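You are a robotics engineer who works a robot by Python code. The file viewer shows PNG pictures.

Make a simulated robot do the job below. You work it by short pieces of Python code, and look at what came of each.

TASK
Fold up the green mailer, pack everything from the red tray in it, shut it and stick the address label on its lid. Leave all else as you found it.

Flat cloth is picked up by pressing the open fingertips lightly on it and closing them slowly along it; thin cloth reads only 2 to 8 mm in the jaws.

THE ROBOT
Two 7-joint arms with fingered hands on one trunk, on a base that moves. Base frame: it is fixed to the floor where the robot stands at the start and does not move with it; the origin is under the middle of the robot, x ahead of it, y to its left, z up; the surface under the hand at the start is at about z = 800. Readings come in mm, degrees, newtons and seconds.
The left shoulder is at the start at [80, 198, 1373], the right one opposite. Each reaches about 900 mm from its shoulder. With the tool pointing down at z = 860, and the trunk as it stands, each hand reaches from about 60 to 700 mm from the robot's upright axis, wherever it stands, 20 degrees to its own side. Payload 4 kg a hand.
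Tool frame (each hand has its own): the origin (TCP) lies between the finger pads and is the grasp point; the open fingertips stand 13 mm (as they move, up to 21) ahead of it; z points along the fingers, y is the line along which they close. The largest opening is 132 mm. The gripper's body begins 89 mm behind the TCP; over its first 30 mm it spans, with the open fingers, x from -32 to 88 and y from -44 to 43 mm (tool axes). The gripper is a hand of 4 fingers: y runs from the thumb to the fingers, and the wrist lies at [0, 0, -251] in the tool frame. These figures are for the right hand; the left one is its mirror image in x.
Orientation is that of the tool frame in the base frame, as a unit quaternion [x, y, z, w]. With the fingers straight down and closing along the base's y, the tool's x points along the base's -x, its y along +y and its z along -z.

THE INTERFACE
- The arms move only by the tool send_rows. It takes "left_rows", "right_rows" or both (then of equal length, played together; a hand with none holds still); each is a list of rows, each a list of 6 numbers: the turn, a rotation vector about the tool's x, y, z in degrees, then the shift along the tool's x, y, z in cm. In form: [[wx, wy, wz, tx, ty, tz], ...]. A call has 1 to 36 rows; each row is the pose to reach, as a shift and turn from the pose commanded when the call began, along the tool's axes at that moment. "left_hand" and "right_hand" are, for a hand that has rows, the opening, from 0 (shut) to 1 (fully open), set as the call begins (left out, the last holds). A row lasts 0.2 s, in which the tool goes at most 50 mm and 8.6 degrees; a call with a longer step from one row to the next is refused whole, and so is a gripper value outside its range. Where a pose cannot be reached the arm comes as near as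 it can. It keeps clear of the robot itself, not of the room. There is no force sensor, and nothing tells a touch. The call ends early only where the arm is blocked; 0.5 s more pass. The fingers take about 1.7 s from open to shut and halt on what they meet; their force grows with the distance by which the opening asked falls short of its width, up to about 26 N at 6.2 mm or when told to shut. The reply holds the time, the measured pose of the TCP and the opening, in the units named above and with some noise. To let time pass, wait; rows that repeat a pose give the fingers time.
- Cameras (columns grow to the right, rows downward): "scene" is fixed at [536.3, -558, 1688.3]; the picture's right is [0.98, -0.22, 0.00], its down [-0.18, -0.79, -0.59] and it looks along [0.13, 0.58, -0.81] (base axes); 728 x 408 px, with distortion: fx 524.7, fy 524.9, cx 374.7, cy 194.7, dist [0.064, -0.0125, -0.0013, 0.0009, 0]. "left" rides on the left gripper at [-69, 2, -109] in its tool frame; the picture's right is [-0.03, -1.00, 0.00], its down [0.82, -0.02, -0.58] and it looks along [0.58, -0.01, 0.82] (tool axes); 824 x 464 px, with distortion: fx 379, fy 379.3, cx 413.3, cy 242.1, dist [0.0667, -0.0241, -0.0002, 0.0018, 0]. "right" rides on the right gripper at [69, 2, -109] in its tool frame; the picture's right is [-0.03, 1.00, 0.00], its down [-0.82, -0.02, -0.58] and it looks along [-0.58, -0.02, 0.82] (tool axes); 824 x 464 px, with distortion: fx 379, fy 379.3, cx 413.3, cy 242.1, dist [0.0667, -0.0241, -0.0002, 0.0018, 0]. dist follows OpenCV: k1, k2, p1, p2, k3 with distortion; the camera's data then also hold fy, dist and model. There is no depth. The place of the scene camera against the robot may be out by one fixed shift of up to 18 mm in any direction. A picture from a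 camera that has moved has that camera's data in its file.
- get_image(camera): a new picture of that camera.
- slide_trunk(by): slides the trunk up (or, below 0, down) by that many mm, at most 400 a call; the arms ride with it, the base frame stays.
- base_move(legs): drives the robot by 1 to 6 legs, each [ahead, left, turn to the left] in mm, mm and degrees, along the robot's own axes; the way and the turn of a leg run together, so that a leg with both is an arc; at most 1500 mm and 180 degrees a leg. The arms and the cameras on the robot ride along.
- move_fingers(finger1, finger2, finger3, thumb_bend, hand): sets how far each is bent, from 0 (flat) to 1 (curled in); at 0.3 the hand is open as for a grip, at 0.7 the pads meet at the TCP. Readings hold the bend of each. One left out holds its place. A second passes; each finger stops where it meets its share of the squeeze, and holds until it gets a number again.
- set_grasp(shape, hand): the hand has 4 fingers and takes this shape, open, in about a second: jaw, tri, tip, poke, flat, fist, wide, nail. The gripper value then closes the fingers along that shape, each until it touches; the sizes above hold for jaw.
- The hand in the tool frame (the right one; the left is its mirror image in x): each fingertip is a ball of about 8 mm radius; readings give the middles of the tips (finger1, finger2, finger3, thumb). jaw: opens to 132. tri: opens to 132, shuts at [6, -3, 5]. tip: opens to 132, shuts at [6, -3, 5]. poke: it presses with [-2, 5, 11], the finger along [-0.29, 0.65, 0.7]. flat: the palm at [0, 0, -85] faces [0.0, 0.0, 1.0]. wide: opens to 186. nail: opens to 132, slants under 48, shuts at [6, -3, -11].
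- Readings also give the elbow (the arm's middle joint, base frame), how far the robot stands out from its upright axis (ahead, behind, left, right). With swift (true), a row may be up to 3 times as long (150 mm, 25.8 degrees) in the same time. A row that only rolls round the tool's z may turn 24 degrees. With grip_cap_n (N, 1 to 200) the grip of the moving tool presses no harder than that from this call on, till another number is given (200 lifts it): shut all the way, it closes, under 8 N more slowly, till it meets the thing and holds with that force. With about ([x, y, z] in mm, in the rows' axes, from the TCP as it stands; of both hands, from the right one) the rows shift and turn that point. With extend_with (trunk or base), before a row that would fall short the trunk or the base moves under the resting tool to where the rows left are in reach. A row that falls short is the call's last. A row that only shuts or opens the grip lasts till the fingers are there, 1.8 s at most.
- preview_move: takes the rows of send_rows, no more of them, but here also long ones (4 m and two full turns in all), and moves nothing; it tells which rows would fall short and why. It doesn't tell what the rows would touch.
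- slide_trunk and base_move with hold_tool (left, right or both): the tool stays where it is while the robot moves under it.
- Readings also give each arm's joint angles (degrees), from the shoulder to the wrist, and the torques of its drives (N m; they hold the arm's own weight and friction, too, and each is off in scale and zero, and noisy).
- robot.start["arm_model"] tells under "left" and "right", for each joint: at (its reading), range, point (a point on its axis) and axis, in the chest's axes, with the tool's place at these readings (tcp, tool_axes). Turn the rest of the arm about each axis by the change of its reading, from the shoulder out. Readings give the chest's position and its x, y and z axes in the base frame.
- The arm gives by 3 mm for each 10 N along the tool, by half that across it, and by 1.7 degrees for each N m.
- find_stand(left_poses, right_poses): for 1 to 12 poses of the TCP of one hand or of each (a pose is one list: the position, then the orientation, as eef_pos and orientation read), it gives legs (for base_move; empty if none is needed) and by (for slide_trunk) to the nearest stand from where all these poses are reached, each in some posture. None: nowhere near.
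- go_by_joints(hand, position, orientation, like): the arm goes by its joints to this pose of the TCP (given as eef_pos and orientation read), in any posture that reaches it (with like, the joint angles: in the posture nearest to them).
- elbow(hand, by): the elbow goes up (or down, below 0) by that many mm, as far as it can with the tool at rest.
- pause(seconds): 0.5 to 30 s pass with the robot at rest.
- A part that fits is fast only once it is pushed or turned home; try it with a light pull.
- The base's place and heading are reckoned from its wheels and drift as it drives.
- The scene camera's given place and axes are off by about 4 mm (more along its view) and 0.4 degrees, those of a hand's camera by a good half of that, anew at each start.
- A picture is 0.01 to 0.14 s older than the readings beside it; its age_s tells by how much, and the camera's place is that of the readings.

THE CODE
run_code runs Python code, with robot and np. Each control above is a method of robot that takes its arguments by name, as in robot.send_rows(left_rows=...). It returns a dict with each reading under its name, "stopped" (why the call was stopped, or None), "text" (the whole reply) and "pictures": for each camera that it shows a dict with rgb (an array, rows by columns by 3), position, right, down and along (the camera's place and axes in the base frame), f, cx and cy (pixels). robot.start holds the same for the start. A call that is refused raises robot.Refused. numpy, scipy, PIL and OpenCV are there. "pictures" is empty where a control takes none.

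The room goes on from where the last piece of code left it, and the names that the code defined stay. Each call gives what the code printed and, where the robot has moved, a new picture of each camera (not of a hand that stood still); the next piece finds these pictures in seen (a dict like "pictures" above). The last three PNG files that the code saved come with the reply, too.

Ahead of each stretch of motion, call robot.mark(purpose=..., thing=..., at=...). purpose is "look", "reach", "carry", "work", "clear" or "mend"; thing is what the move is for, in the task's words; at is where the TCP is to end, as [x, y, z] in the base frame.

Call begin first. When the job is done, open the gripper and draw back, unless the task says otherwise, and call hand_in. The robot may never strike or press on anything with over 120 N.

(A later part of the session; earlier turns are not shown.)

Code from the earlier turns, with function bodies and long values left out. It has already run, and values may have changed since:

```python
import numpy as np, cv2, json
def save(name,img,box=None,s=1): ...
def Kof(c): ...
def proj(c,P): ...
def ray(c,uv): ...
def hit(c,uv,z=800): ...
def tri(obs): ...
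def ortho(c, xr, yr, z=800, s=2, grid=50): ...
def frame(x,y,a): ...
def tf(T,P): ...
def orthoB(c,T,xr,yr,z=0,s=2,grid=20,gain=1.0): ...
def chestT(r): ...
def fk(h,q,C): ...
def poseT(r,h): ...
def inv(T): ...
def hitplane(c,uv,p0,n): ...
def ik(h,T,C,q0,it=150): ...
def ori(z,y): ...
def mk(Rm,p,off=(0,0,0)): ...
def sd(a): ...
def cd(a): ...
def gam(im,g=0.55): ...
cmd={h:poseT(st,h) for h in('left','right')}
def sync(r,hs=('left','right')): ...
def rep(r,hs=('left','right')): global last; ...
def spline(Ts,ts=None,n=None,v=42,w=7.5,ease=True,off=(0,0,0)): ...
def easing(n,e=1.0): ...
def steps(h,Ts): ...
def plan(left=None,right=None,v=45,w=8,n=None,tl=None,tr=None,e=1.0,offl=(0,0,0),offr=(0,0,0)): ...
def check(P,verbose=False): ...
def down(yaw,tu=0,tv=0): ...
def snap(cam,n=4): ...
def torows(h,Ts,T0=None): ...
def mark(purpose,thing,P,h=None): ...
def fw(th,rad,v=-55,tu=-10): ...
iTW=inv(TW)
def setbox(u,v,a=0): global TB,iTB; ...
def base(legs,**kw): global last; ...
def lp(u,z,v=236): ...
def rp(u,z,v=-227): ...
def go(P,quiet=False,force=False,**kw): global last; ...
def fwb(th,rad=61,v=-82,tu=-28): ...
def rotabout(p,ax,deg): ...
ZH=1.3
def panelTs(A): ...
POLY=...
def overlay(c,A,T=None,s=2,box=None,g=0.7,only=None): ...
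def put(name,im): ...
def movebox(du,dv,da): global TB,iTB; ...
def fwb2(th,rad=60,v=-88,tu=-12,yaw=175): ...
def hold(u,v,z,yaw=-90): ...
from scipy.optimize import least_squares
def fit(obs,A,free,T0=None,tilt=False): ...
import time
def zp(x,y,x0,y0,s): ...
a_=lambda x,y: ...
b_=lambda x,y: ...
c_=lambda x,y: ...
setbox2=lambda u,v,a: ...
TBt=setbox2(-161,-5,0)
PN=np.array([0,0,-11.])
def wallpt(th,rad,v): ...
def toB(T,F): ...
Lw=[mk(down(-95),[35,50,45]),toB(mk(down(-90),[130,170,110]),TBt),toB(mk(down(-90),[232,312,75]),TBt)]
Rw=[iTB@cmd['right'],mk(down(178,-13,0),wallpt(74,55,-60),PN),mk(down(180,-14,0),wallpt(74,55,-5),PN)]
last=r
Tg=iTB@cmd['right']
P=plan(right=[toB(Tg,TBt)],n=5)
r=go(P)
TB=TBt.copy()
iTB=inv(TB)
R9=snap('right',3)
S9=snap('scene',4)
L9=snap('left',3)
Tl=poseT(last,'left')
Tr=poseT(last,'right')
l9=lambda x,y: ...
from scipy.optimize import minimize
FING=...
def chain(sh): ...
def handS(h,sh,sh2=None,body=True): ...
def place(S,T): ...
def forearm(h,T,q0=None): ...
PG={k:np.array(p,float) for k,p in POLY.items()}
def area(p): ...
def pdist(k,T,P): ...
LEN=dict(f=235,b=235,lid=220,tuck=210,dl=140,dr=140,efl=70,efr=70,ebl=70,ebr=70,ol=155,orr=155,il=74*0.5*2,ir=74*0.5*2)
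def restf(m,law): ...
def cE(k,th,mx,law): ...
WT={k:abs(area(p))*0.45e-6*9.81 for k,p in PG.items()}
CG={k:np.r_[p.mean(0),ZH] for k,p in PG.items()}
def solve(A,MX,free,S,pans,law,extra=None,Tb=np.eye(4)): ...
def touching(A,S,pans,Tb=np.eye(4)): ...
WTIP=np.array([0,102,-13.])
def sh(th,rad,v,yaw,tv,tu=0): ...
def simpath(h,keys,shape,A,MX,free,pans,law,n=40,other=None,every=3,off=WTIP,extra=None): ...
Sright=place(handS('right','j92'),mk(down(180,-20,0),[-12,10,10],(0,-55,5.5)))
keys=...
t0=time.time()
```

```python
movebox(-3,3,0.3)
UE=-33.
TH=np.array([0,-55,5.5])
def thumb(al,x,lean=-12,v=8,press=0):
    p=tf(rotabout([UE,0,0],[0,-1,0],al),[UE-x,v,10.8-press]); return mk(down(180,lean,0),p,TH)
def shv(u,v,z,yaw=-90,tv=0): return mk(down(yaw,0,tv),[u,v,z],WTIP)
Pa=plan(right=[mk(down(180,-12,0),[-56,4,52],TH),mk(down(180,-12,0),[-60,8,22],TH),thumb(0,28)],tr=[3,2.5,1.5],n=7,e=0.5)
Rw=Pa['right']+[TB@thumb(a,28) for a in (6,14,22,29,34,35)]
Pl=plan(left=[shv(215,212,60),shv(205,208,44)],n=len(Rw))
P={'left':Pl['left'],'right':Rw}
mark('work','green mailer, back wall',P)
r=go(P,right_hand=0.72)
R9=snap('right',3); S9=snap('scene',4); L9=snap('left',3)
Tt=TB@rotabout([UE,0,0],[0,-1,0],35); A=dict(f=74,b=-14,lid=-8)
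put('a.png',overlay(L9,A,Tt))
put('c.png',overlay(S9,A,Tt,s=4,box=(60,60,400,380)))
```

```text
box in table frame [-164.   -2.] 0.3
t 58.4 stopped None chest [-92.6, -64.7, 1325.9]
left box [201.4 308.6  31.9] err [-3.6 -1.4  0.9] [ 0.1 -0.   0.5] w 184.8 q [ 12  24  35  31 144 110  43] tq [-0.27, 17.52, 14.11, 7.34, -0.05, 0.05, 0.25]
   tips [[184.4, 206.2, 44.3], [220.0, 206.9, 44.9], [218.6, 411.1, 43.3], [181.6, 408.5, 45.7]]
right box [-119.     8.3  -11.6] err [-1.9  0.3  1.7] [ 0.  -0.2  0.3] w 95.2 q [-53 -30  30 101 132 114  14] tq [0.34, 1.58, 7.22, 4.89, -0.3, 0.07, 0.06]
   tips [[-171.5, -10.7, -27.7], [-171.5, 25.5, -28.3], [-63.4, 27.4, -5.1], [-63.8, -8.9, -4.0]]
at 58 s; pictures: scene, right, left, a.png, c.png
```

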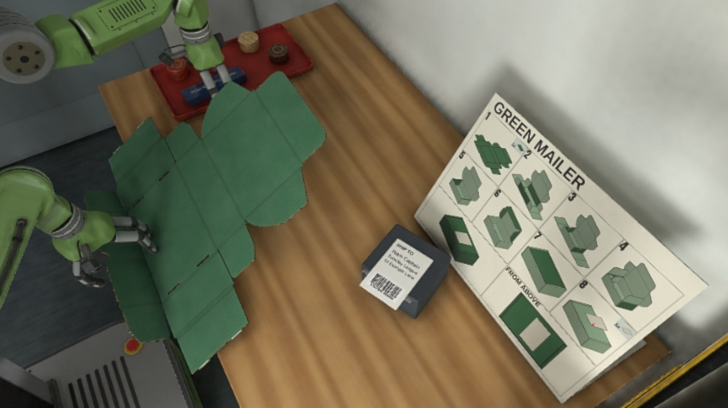

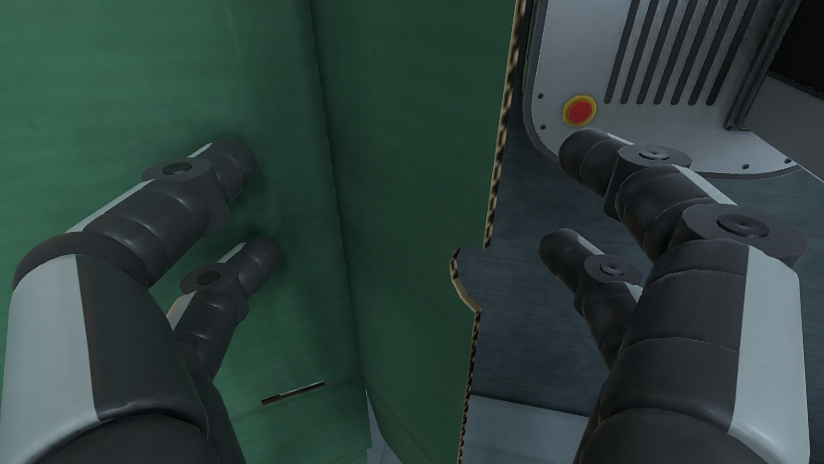

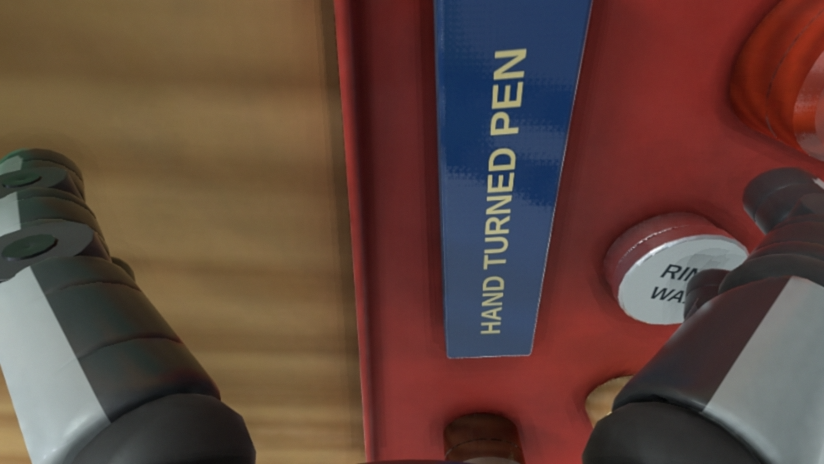

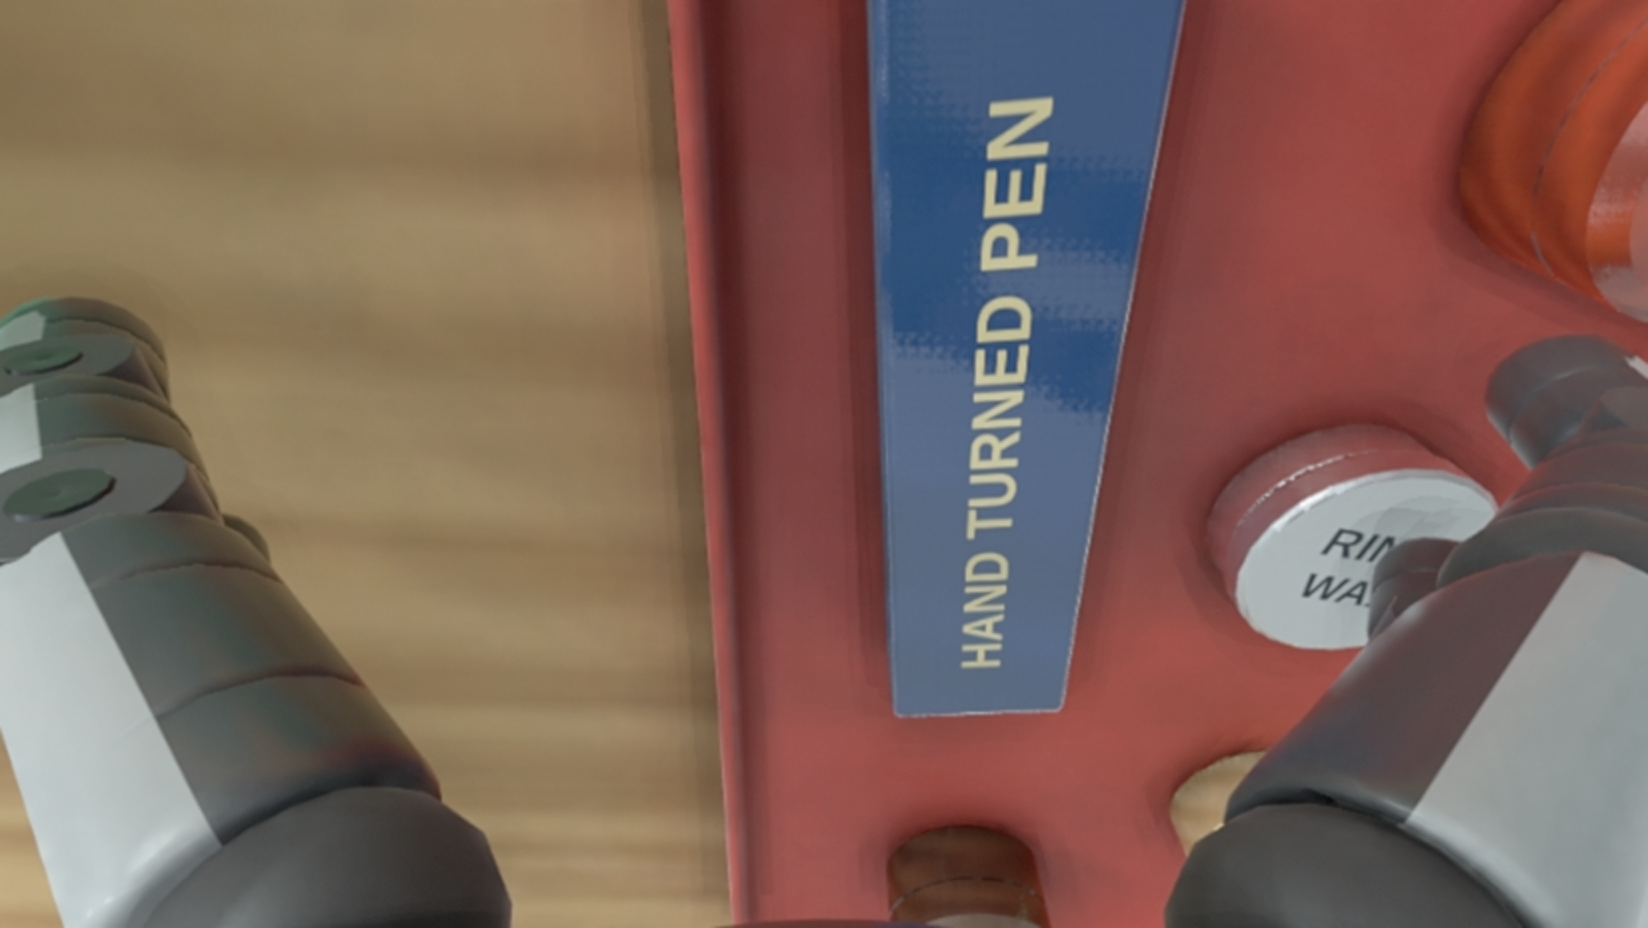

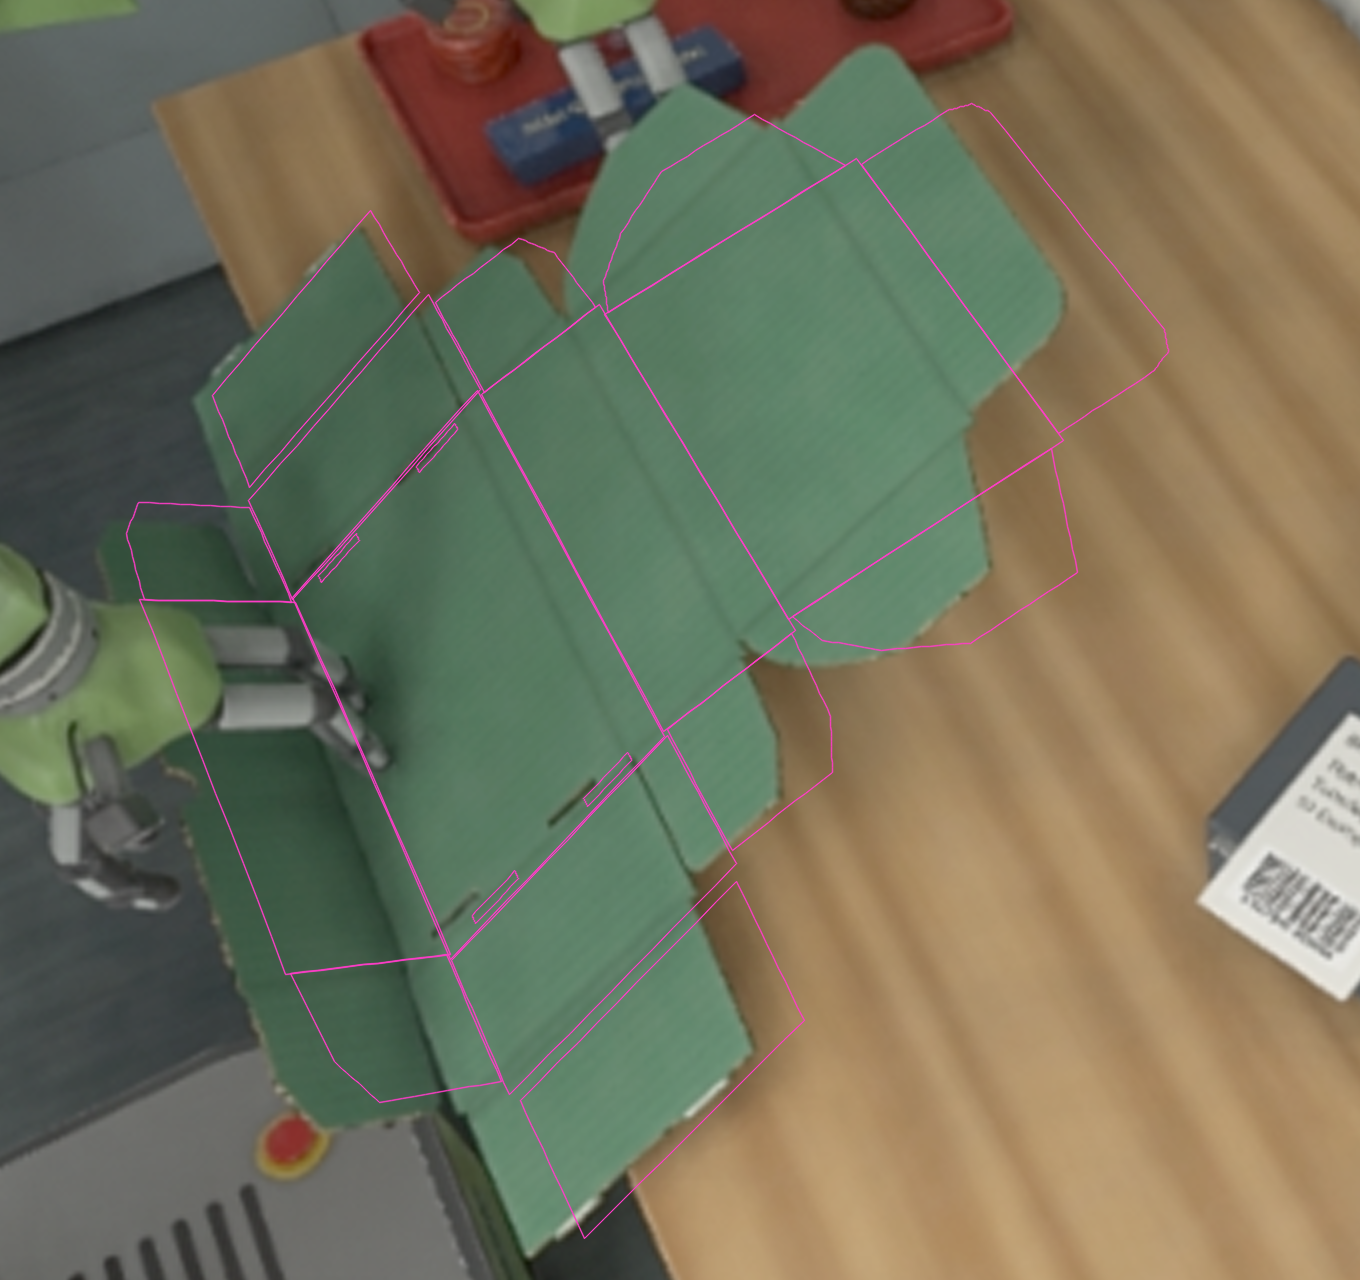

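```python
s4=lambda x,y,x0=60,y0=60,s=4:(x0+(x+0.5)/s-0.5,y0+(y+0.5)/s-0.5)
def fit2(obs,A,free,mkT,x0):
    n=len(x0)
    def res(x):
        AA={**A,**dict(zip(free,x[n:]))}; PT=panelTs(AA); T=mkT(x[:n]); o=[]
        for c,k,p,uv in obs:
            p=list(p)+([2.5 if k=='base' else ZH] if len(p)==2 else [])
            W=tf(T@PT[k],p); dist=np.linalg.norm(W-c['position'])
            o+=list((proj(c,W)-uv)*dist/c['f']*(0.5 if c['f']>500 else 1))
        return np.array(o)
    s=least_squares(res,list(x0)+[A.get(k,0) for k in free])
    print('pose',s.x[:n].round(1),{k:round(float(v),1) for k,v in zip(free,s.x[n:])},'res',s.fun.round(1))
    return mkT(s.x[:n]),{**A,**dict(zip(free,s.x[n:]))},s.x[:n]
def D3(u,v,a): D=frame(u,v,a); D[2,3]=0; return D
mkT=lambda x:TB@rotabout([UE,0,0],[0,-1,0],x[3])@D3(*x[:3])
obs=[(S9,'dl',(272,176),s4(682,85)),(S9,'dr',(272,-176),s4(990,570)),(S9,'lid',(302,-108),s4(970,412)),(S9,'lid',(152,-110),s4(742,645)),(S9,'ir',(71.5,-277),s4(752,1050)),(S9,'ir',(-71.5,-277),s4(530,1255)),
 (S9,'il',(71.5,277),s4(358,226)),(S9,'il',(-71.5,277),s4(196,402)),(S9,'base',(40.7,-114.2),s4(573,803)),(S9,'base',(-40.7,-114.2),s4(456,915)),
 (R9,'base',(-25,114.2),(262,403)),(R9,'base',(-56.5,114.2),(325,383)),(R9,'f',(-152,-10),(487,247)),(R9,'f',(-152,10),(477,312))]
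Tt,A,x=fit2(obs,dict(f=74,b=0,lid=0),['f','b','lid'],mkT,[0,0,0,35])
put('c.png',overlay(S9,A,Tt,s=4,box=(60,60,400,380)))
put('b.png',overlay(R9,A,Tt,only=('base','f')))
PT=panelTs(A)
for p in ((215,176),(272,176),(180,152)): print(tf(iTB@Tt@PT['dl'],list(p)+[0]).round())
print('thumb in blank',tf(inv(Tt)@poseT(last,'right'),last['right_fingertips']).round(1))
```

```text
pose [-17.9   6.3  -1.8  34. ] {'f': 71.8, 'b': -4.8, 'lid': 4.8} res [ 0.1 -2.3  0.6  0.3  0.2  1.   0.7 -0.8  1.7  0.8  1.1  1.2  0.6 -2.2
  0.1 -2.1  0.4 -0.1  0.8 -0.1  2.1 -0.9  0.6 -0.9 -0.3  1.8  0.4 -1.3]
[166. 175. 126.]
[213. 173. 158.]
[136. 152. 106.]
thumb in blank [[-144.8  -21.6   54.4]
 [-146.3   14.5   53.9]
 [ -43.8   19.7   12.8]
 [ -42.4  -16.6   13.9]]
at 58 s; pictures: c.png, b.png
```

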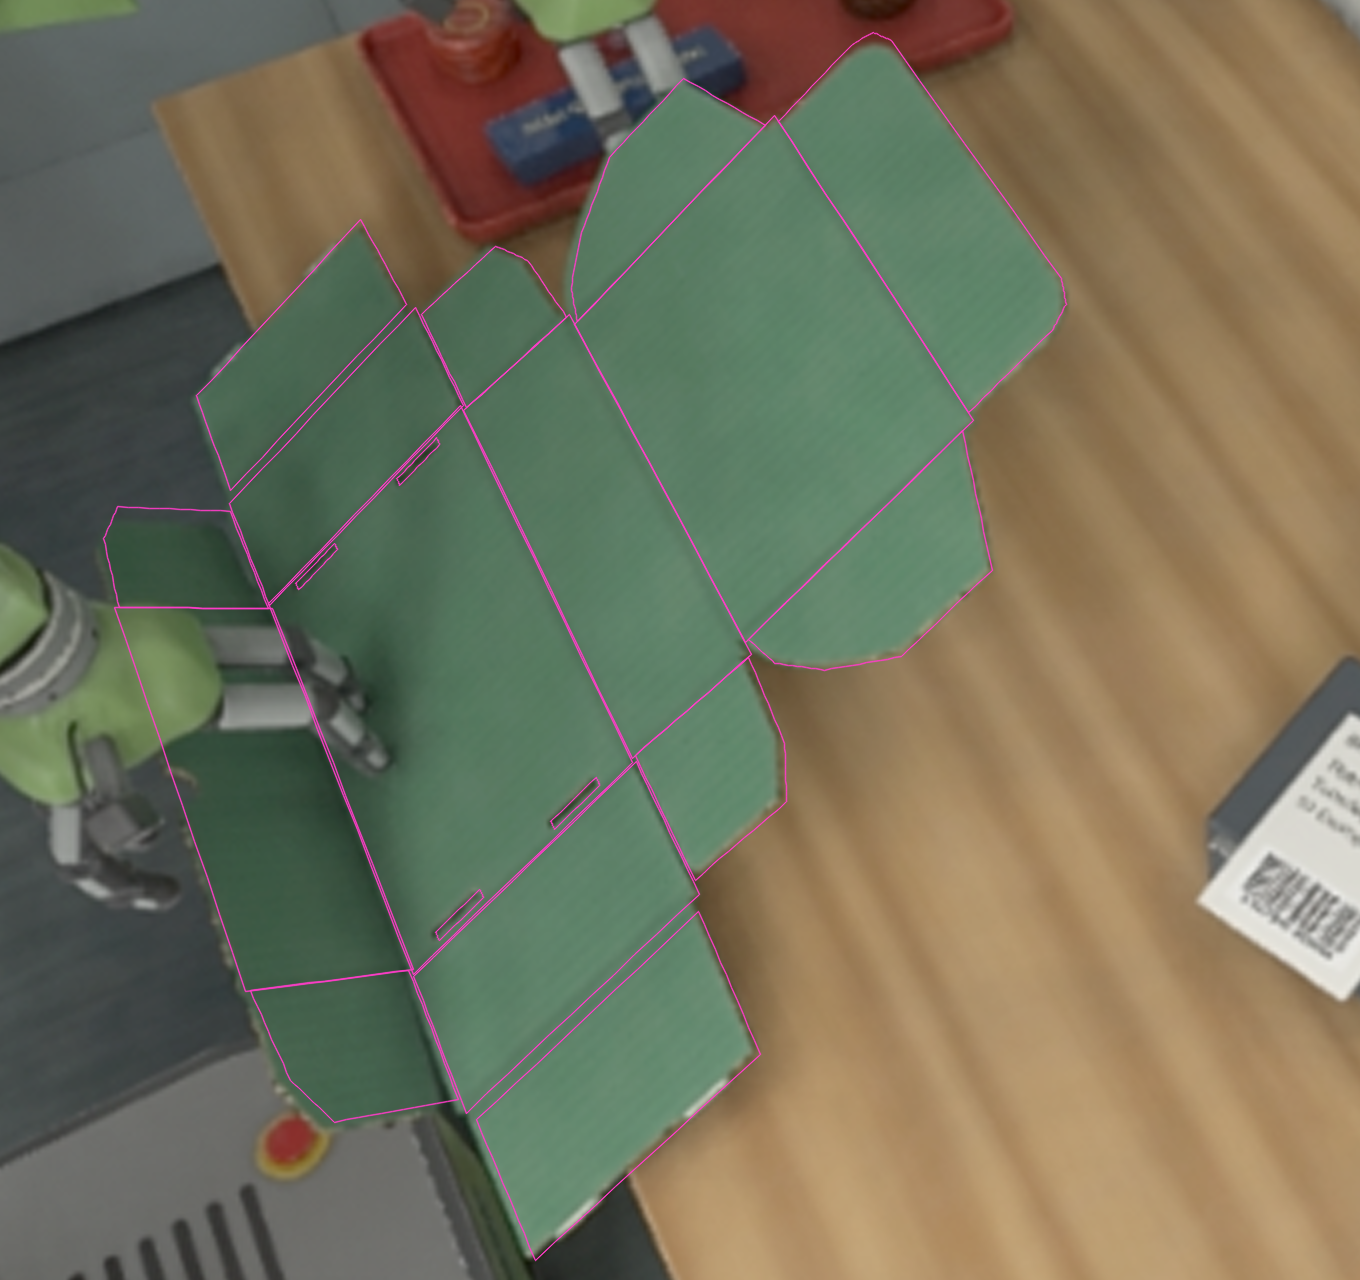

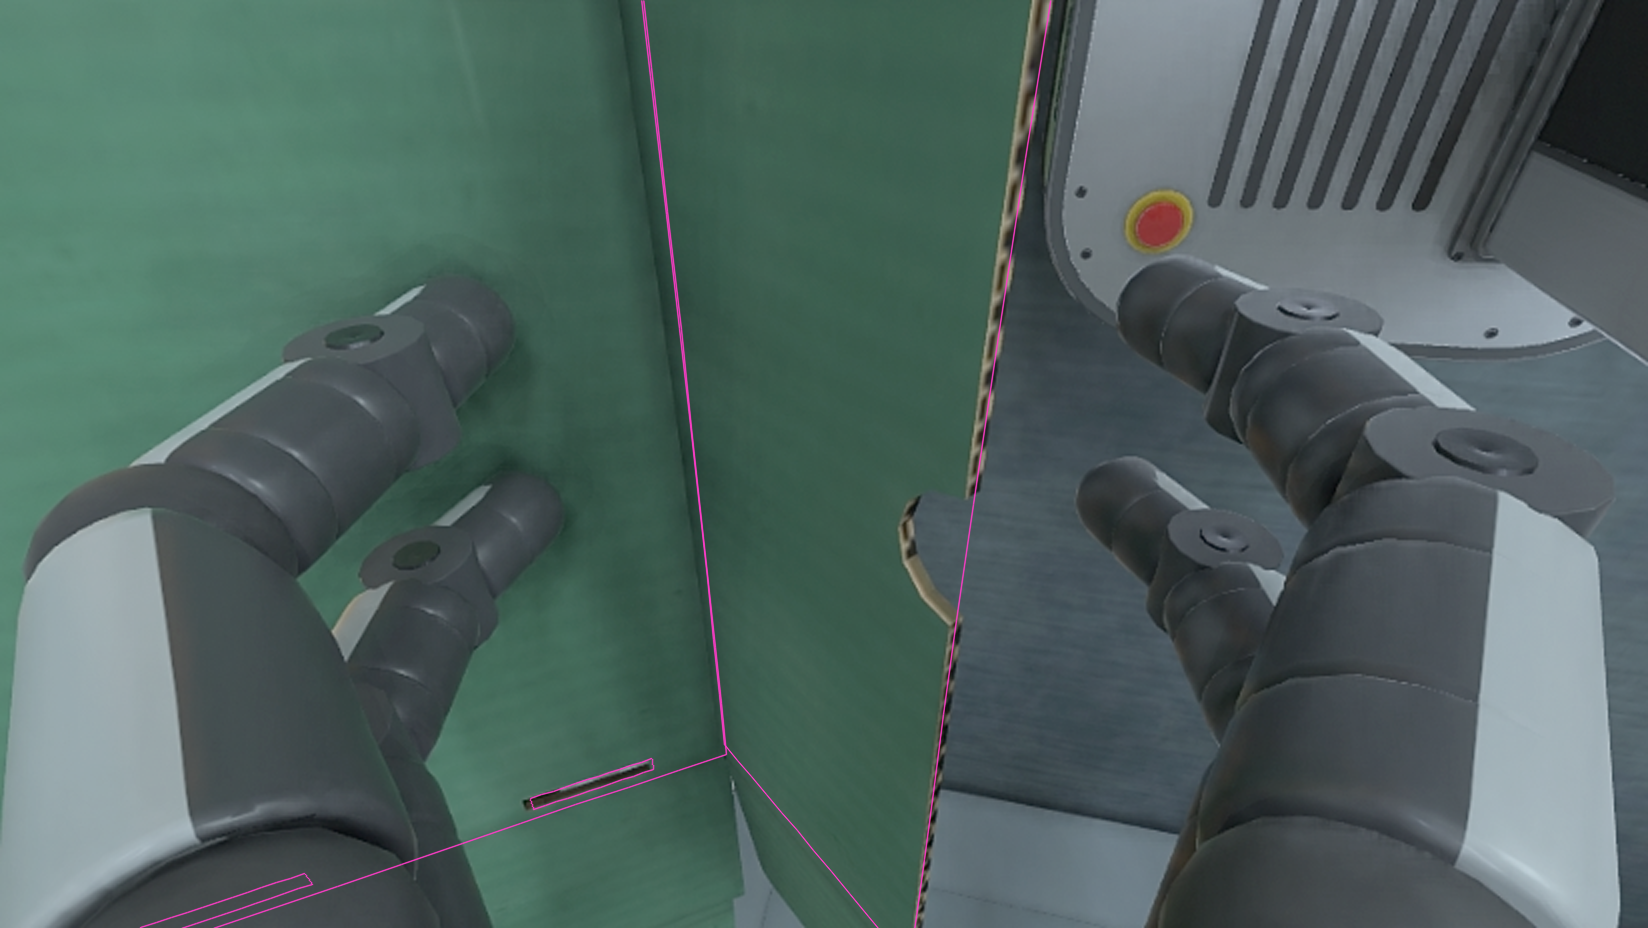

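```python
def tp(u,z,v=8,lean=-12): return mk(down(180,lean,0),[u,v,z],TH)
Ll=plan(left=[shv(200,175,48,-94),shv(194,146,52,-98)],n=4)['left']
Rr=[TB@tp(*p) for p in [(-58,-4),(-52,-1),(-46,1),(-39,2),(-31,1.5),(-22,0),(-14,-1),(-11,-1.5)]]
P={'left':Ll+[Ll[-1]]*7,'right':[cmd['right']]*3+Rr}
mark('work','green mailer, back wall',P,'left')
r=go(P)
movebox(-17.9,6.3,-1.8)
R9=snap('right',3); S9=snap('scene',4); L9=snap('left',3)
A=dict(f=74,b=35,lid=5)
put('b.png',overlay(R9,A))
put('c.png',overlay(S9,A,s=4,box=(60,60,400,380)))
```

```text
t 62.0 stopped None chest [-104.1, -67.4, 1326.4]
left box [206.  246.1  41. ] err [-2.2 -0.9  2. ] [ 0.1 -0.4  0.4] w 184.8 q [  5  25  34  31 144 111  41] tq [-1.07, 17.74, 13.96, 7.13, 0.05, -0.2, 0.32]
   tips [[174.7, 147.1, 53.1], [210.0, 142.8, 54.0], [237.4, 345.2, 52.7], [200.4, 347.8, 54.8]]
right box [-91.3   5.9  -5.2] err [-25.3  -2.1   2.4] [-0.1 -0.3  0.2] w 91.3 q [-47 -26  31  98 133 115   8] tq [12.46, 19.26, 17.7, 8.82, -9.26, -11.13, 0.04]
   tips [[-145.5, -12.5, -22.2], [-143.8, 23.3, -21.9], [-44.2, 24.2, -0.5], [-42.8, -11.9, -0.2]]
box in table frame [-181.9    4.2] -1.5
at 62 s; pictures: scene, right, left, b.png, c.png
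```

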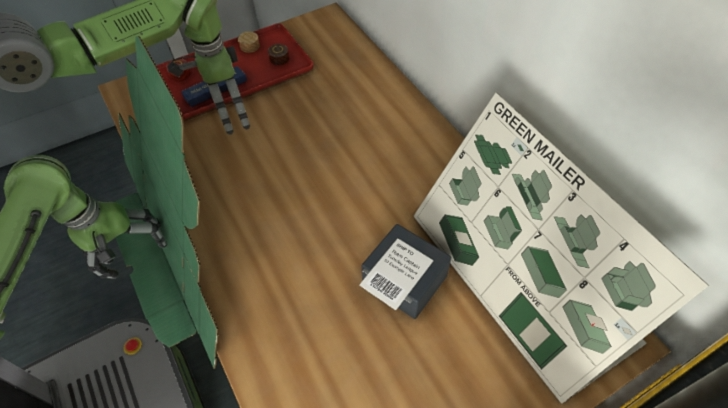

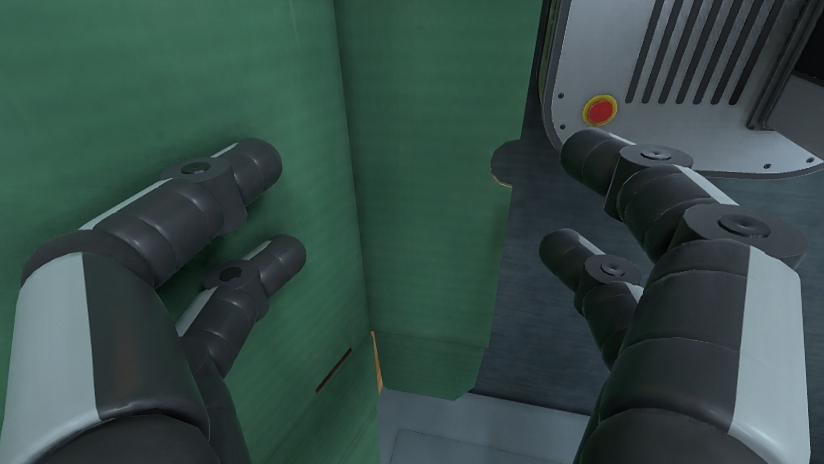

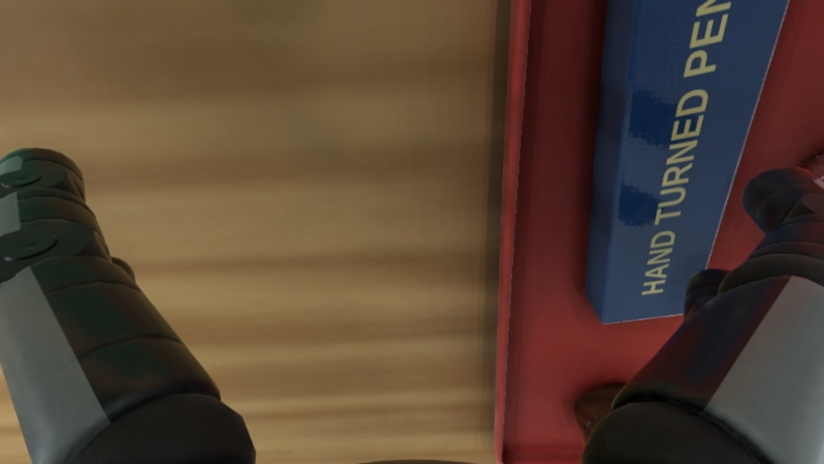

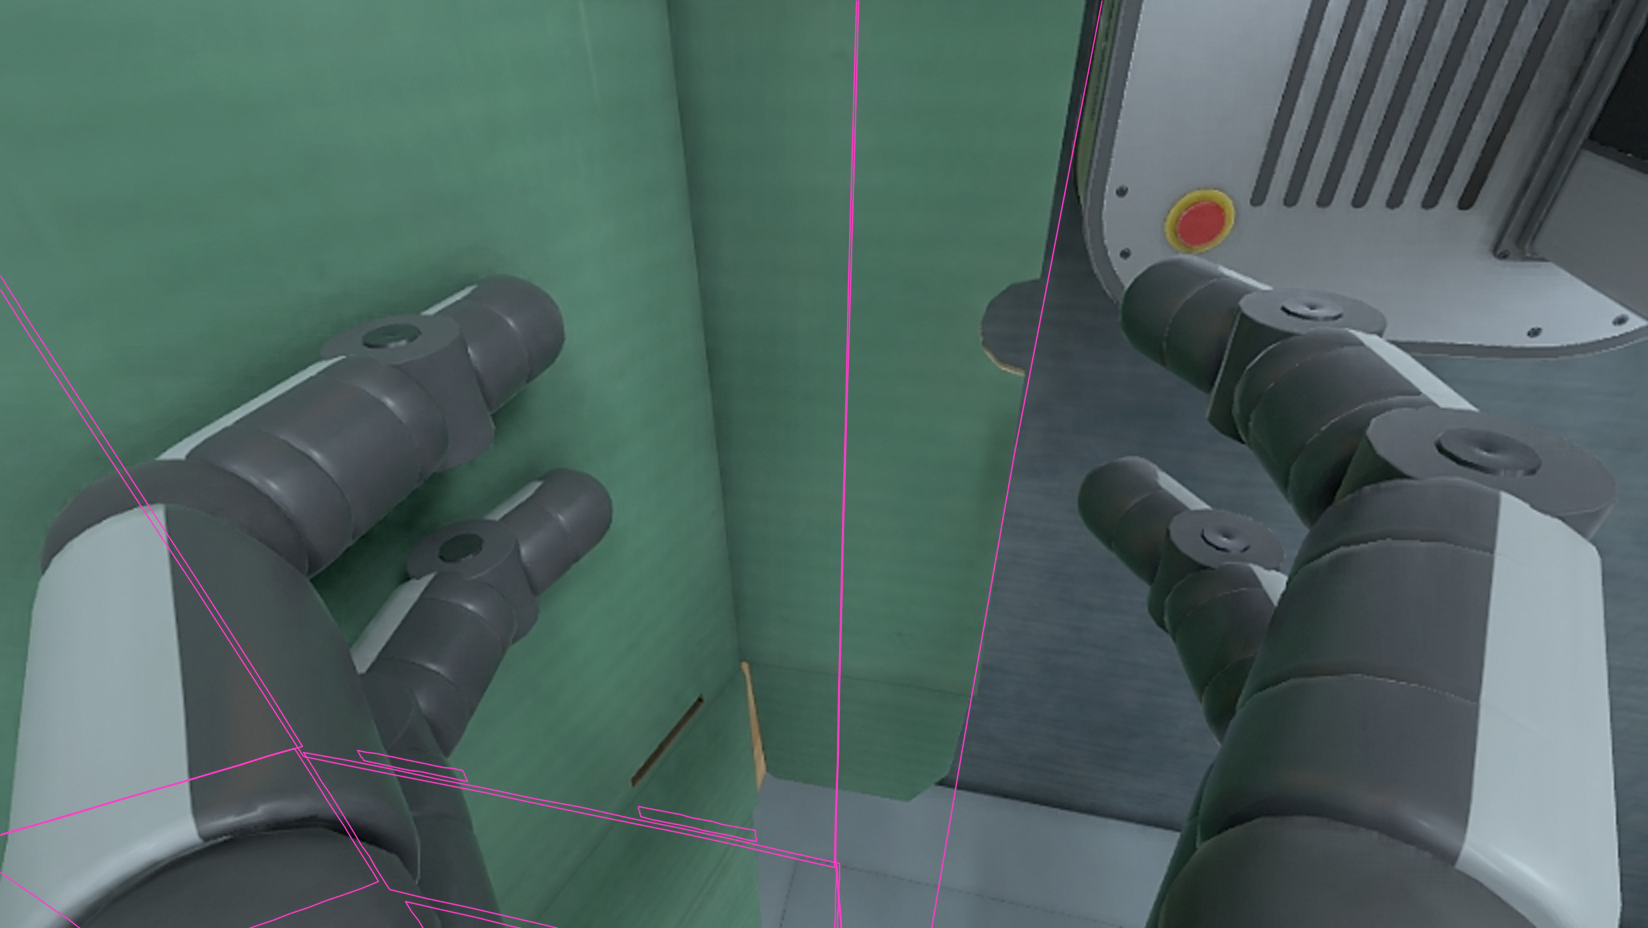

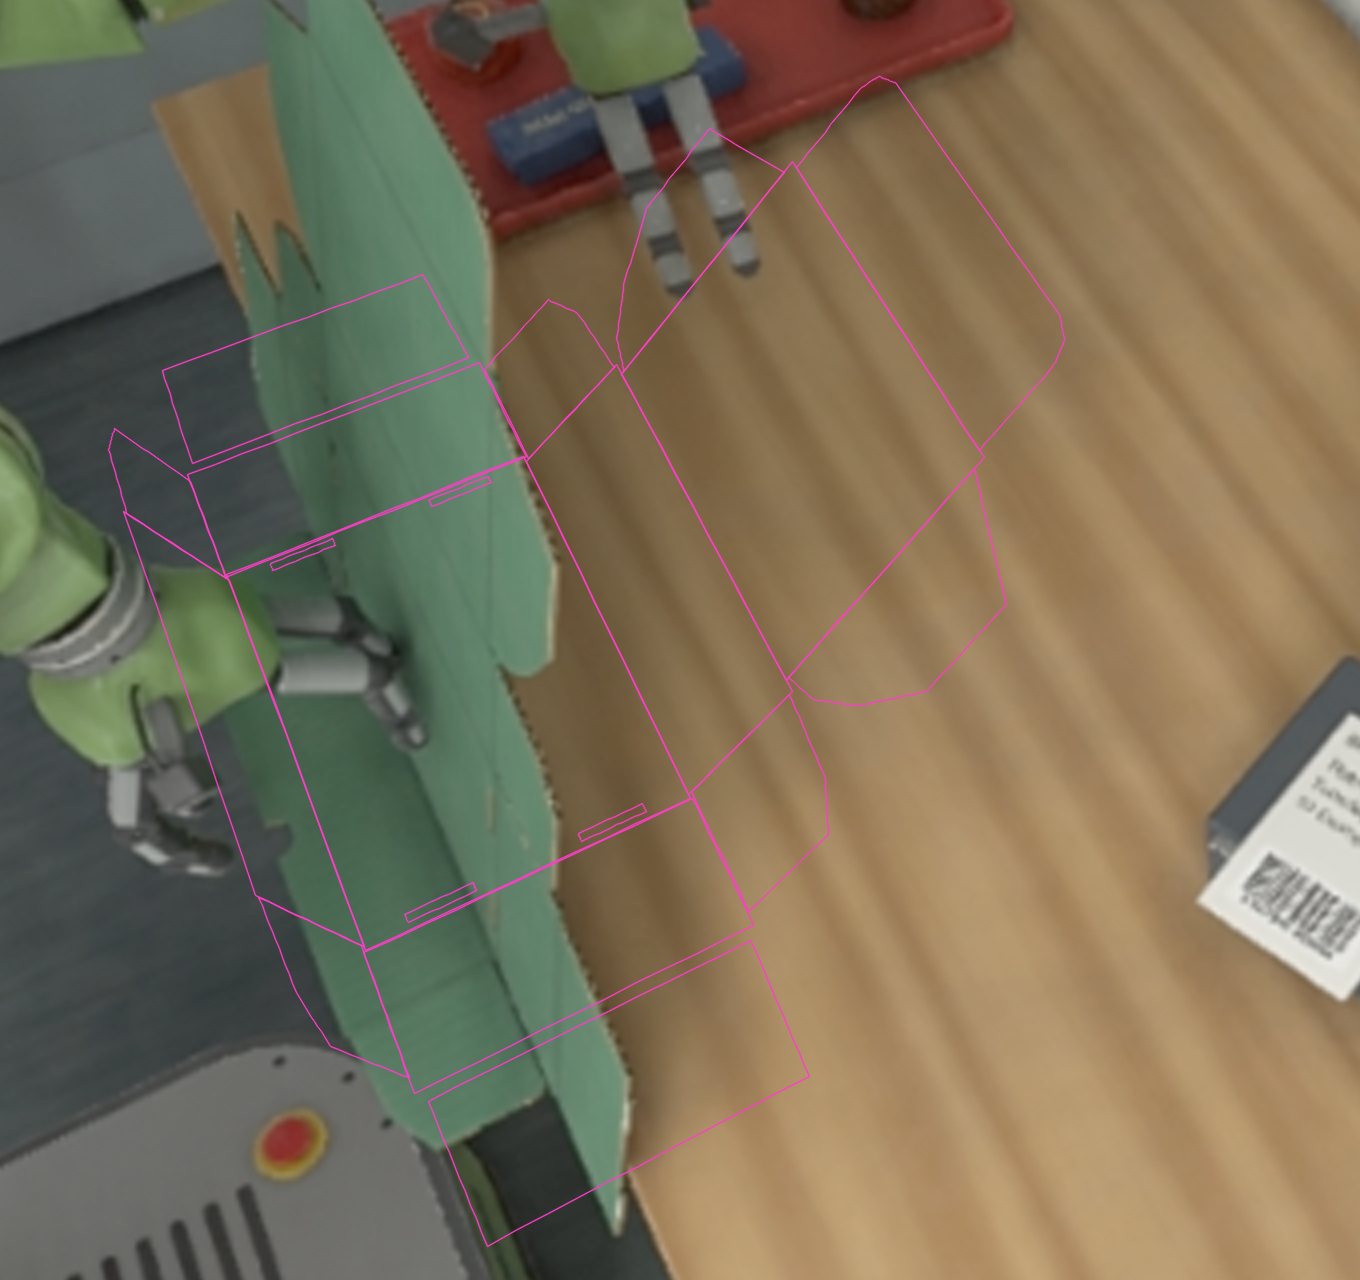

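```python
TB=setbox2(-164,-2,0.3); iTB=inv(TB)
mkT=lambda x:TB@rotabout([UE,0,0],[0,-1,0],x[3])@D3(*x[:3])
obs=[(S9,'ir',(-71.5,-277),s4(618,1235)),(S9,'ir',(71.5,-277),s4(628,1078)),(S9,'il',(71.5,277),s4(238,213)),(S9,'dr',(272,-176),s4(555,560)),
 (R9,'base',(-25,114.2),(316,391)),(R9,'base',(-56.5,114.2),(351,349)),(R9,'f',(-152,-10),(521,139)),(R9,'f',(-152,10),(512,187)),(R9,'f',(-77,117.5),(371,331))]
Tt,A,x=fit2(obs,dict(f=74,b=0,lid=0),['f','b'],mkT,[-20,0,0,75])
put('c.png',overlay(S9,A,Tt,s=4,box=(60,10,400,380)))
put('b.png',overlay(R9,A,Tt,only=('base','f','efl','ol')))
print('thumb in blank',tf(inv(Tt)@poseT(last,'right'),last['right_fingertips']).round(1))
Tr=poseT(last,'right')
for uv,xx in (((196,167),27),((231,274),-9)):
    W=hitplane(R9,uv,tf(Tr,[xx,0,0]),Tr[:3,0]); print(uv,tf(inv(Tr),W).round(1),tf(iTB,W).round(1),tf(inv(Tt),W).round(1))
print(last['right_fingertips'],last['right_bend'],last['robot x, y, heading'],last['chest axes'])
print(tf(iTB@cmd['right'],TH))
```

```text
pose [-14.    3.8  -1.2  74.3] {'f': 74.0, 'b': 0.2} res [ 3.6 -0.3  3.8 -0.9 -1.7 -2.   0.1  0.5  0.9  0.6  1.   0.2 -0.3  1.
  0.7 -0.7 -0.4 -1.2]
thumb in blank [[-70.6 -17.8 102.3]
 [-70.6  18.  100.7]
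 [-23.   19.9  10.6]
 [-21.6 -16.1   9.4]]
(196, 167) [ 27.  -58.  -15.3] [-37.7 -20.8  22. ] [  1.4 -24.6  10.5]
(231, 274) [ -9.  -59.3 -16.6] [-36.9  15.2  23.6] [ 2.4 11.4 10.1]
[[18.2, 56.7, 5.1], [-17.6, 54.8, 5.2], [-18.1, -47.1, 5.4], [18.0, -48.3, 5.4]] [0.41, 0.41, 0.46, 0.44] [-93.1, -63.8, 19.1] [[0.9436, 0.3309, 0.0078], [-0.3309, 0.9437, -0.0007], [-0.0076, -0.0019, 1.0]]
[-11.    8.   -1.5]
at 62 s; pictures: c.png, b.png
```

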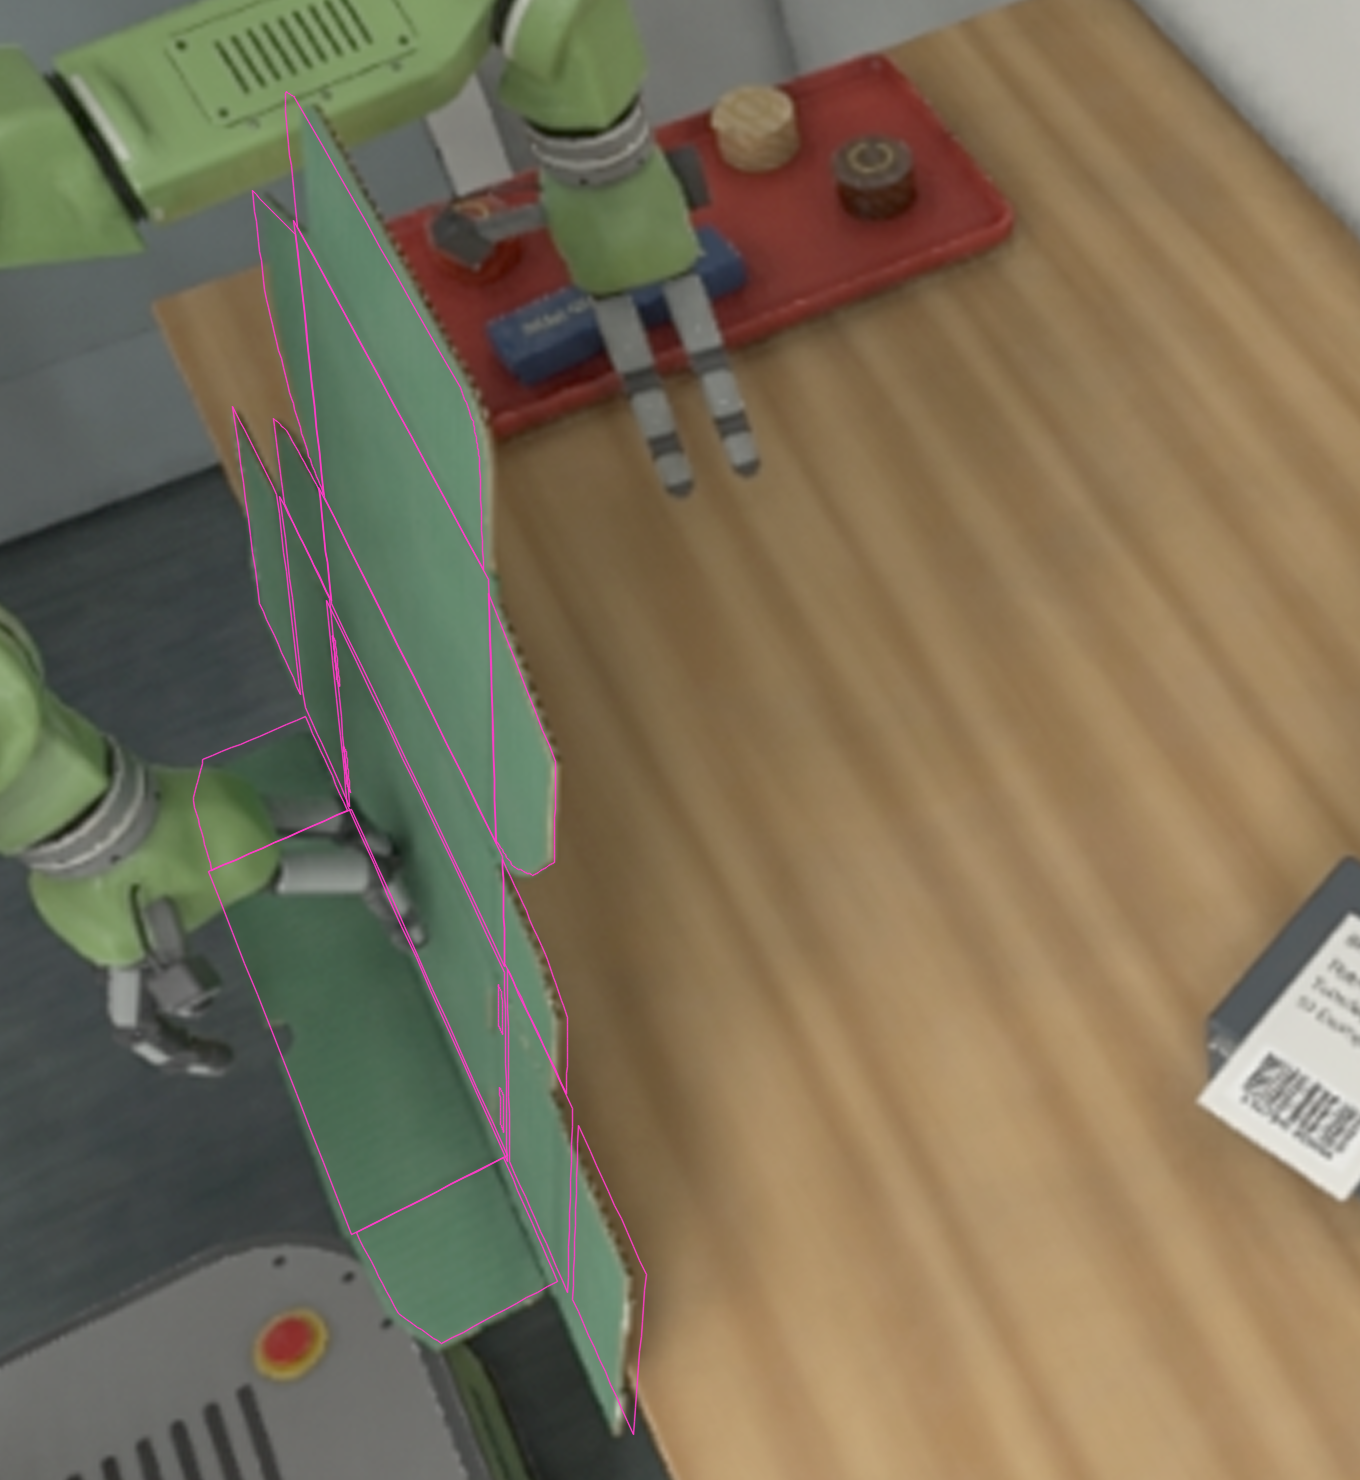

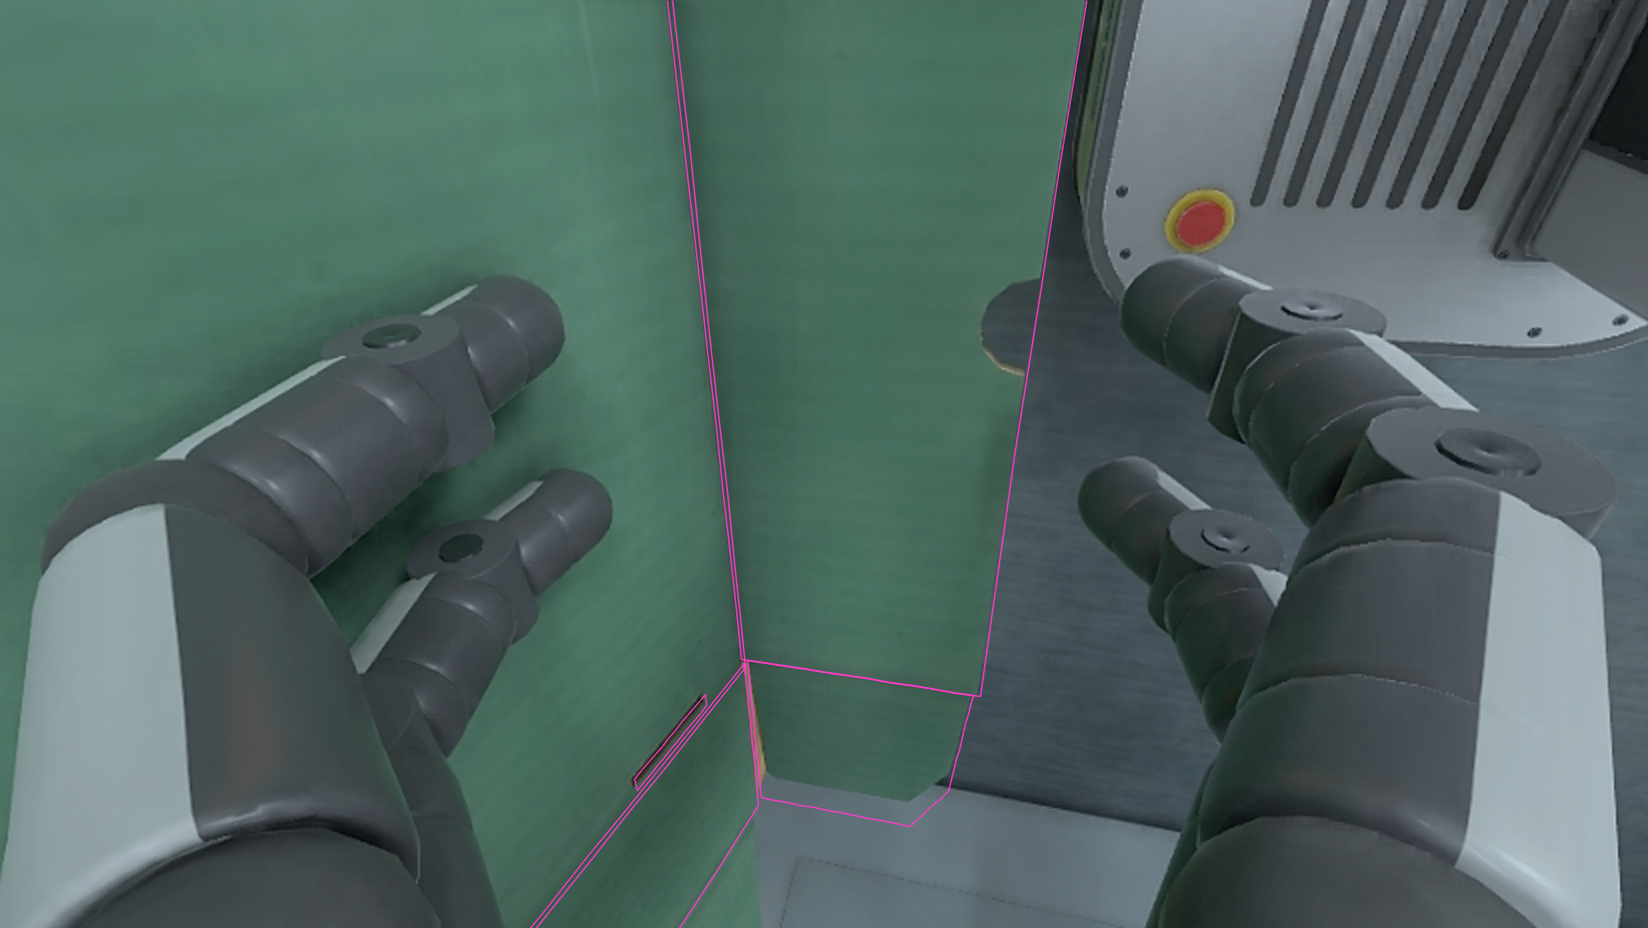

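```python
Rr=[TB@tp(*p) for p in [(-18,-1.2),(-27,-0.8),(-32.5,0.6),(-35,2.8),(-35.3,4.4),(-34,5.6),(-31.5,6)]]
P={'right':Rr}
mark('mend','green mailer',P)
r=go(P)
R9=snap('right',3); S9=snap('scene',4)
Tt=mkT([-15,4,-1.2,30])
put('c.png',overlay(S9,dict(f=74),Tt,s=4,box=(60,10,400,380)))
```

```text
STOPPED stopped in row 1 (right hand): the arm was blocked; the commanded pose is now the measured one
t 62.7 stopped stopped in row 1 (right hand): the arm was blocked; the commanded pose is now the measured one chest [-98.1, -66.7, 1326.1]
right box [-102.5    7.2   -8.9] err [-16.   -0.8  -8.8] [-0.3  0.2  0.4] w 94.2 q [-50 -28  30  99 133 115  10] tq [9.09, 15.4, 17.46, 9.85, -7.64, -8.04, 0.18]
   tips [[-154.1, -10.3, -25.3], [-154.7, 24.5, -25.5], [-44.7, 25.3, -1.1], [-44.7, -10.4, -1.0]]
at 63 s; pictures: scene, right, left, c.png
```

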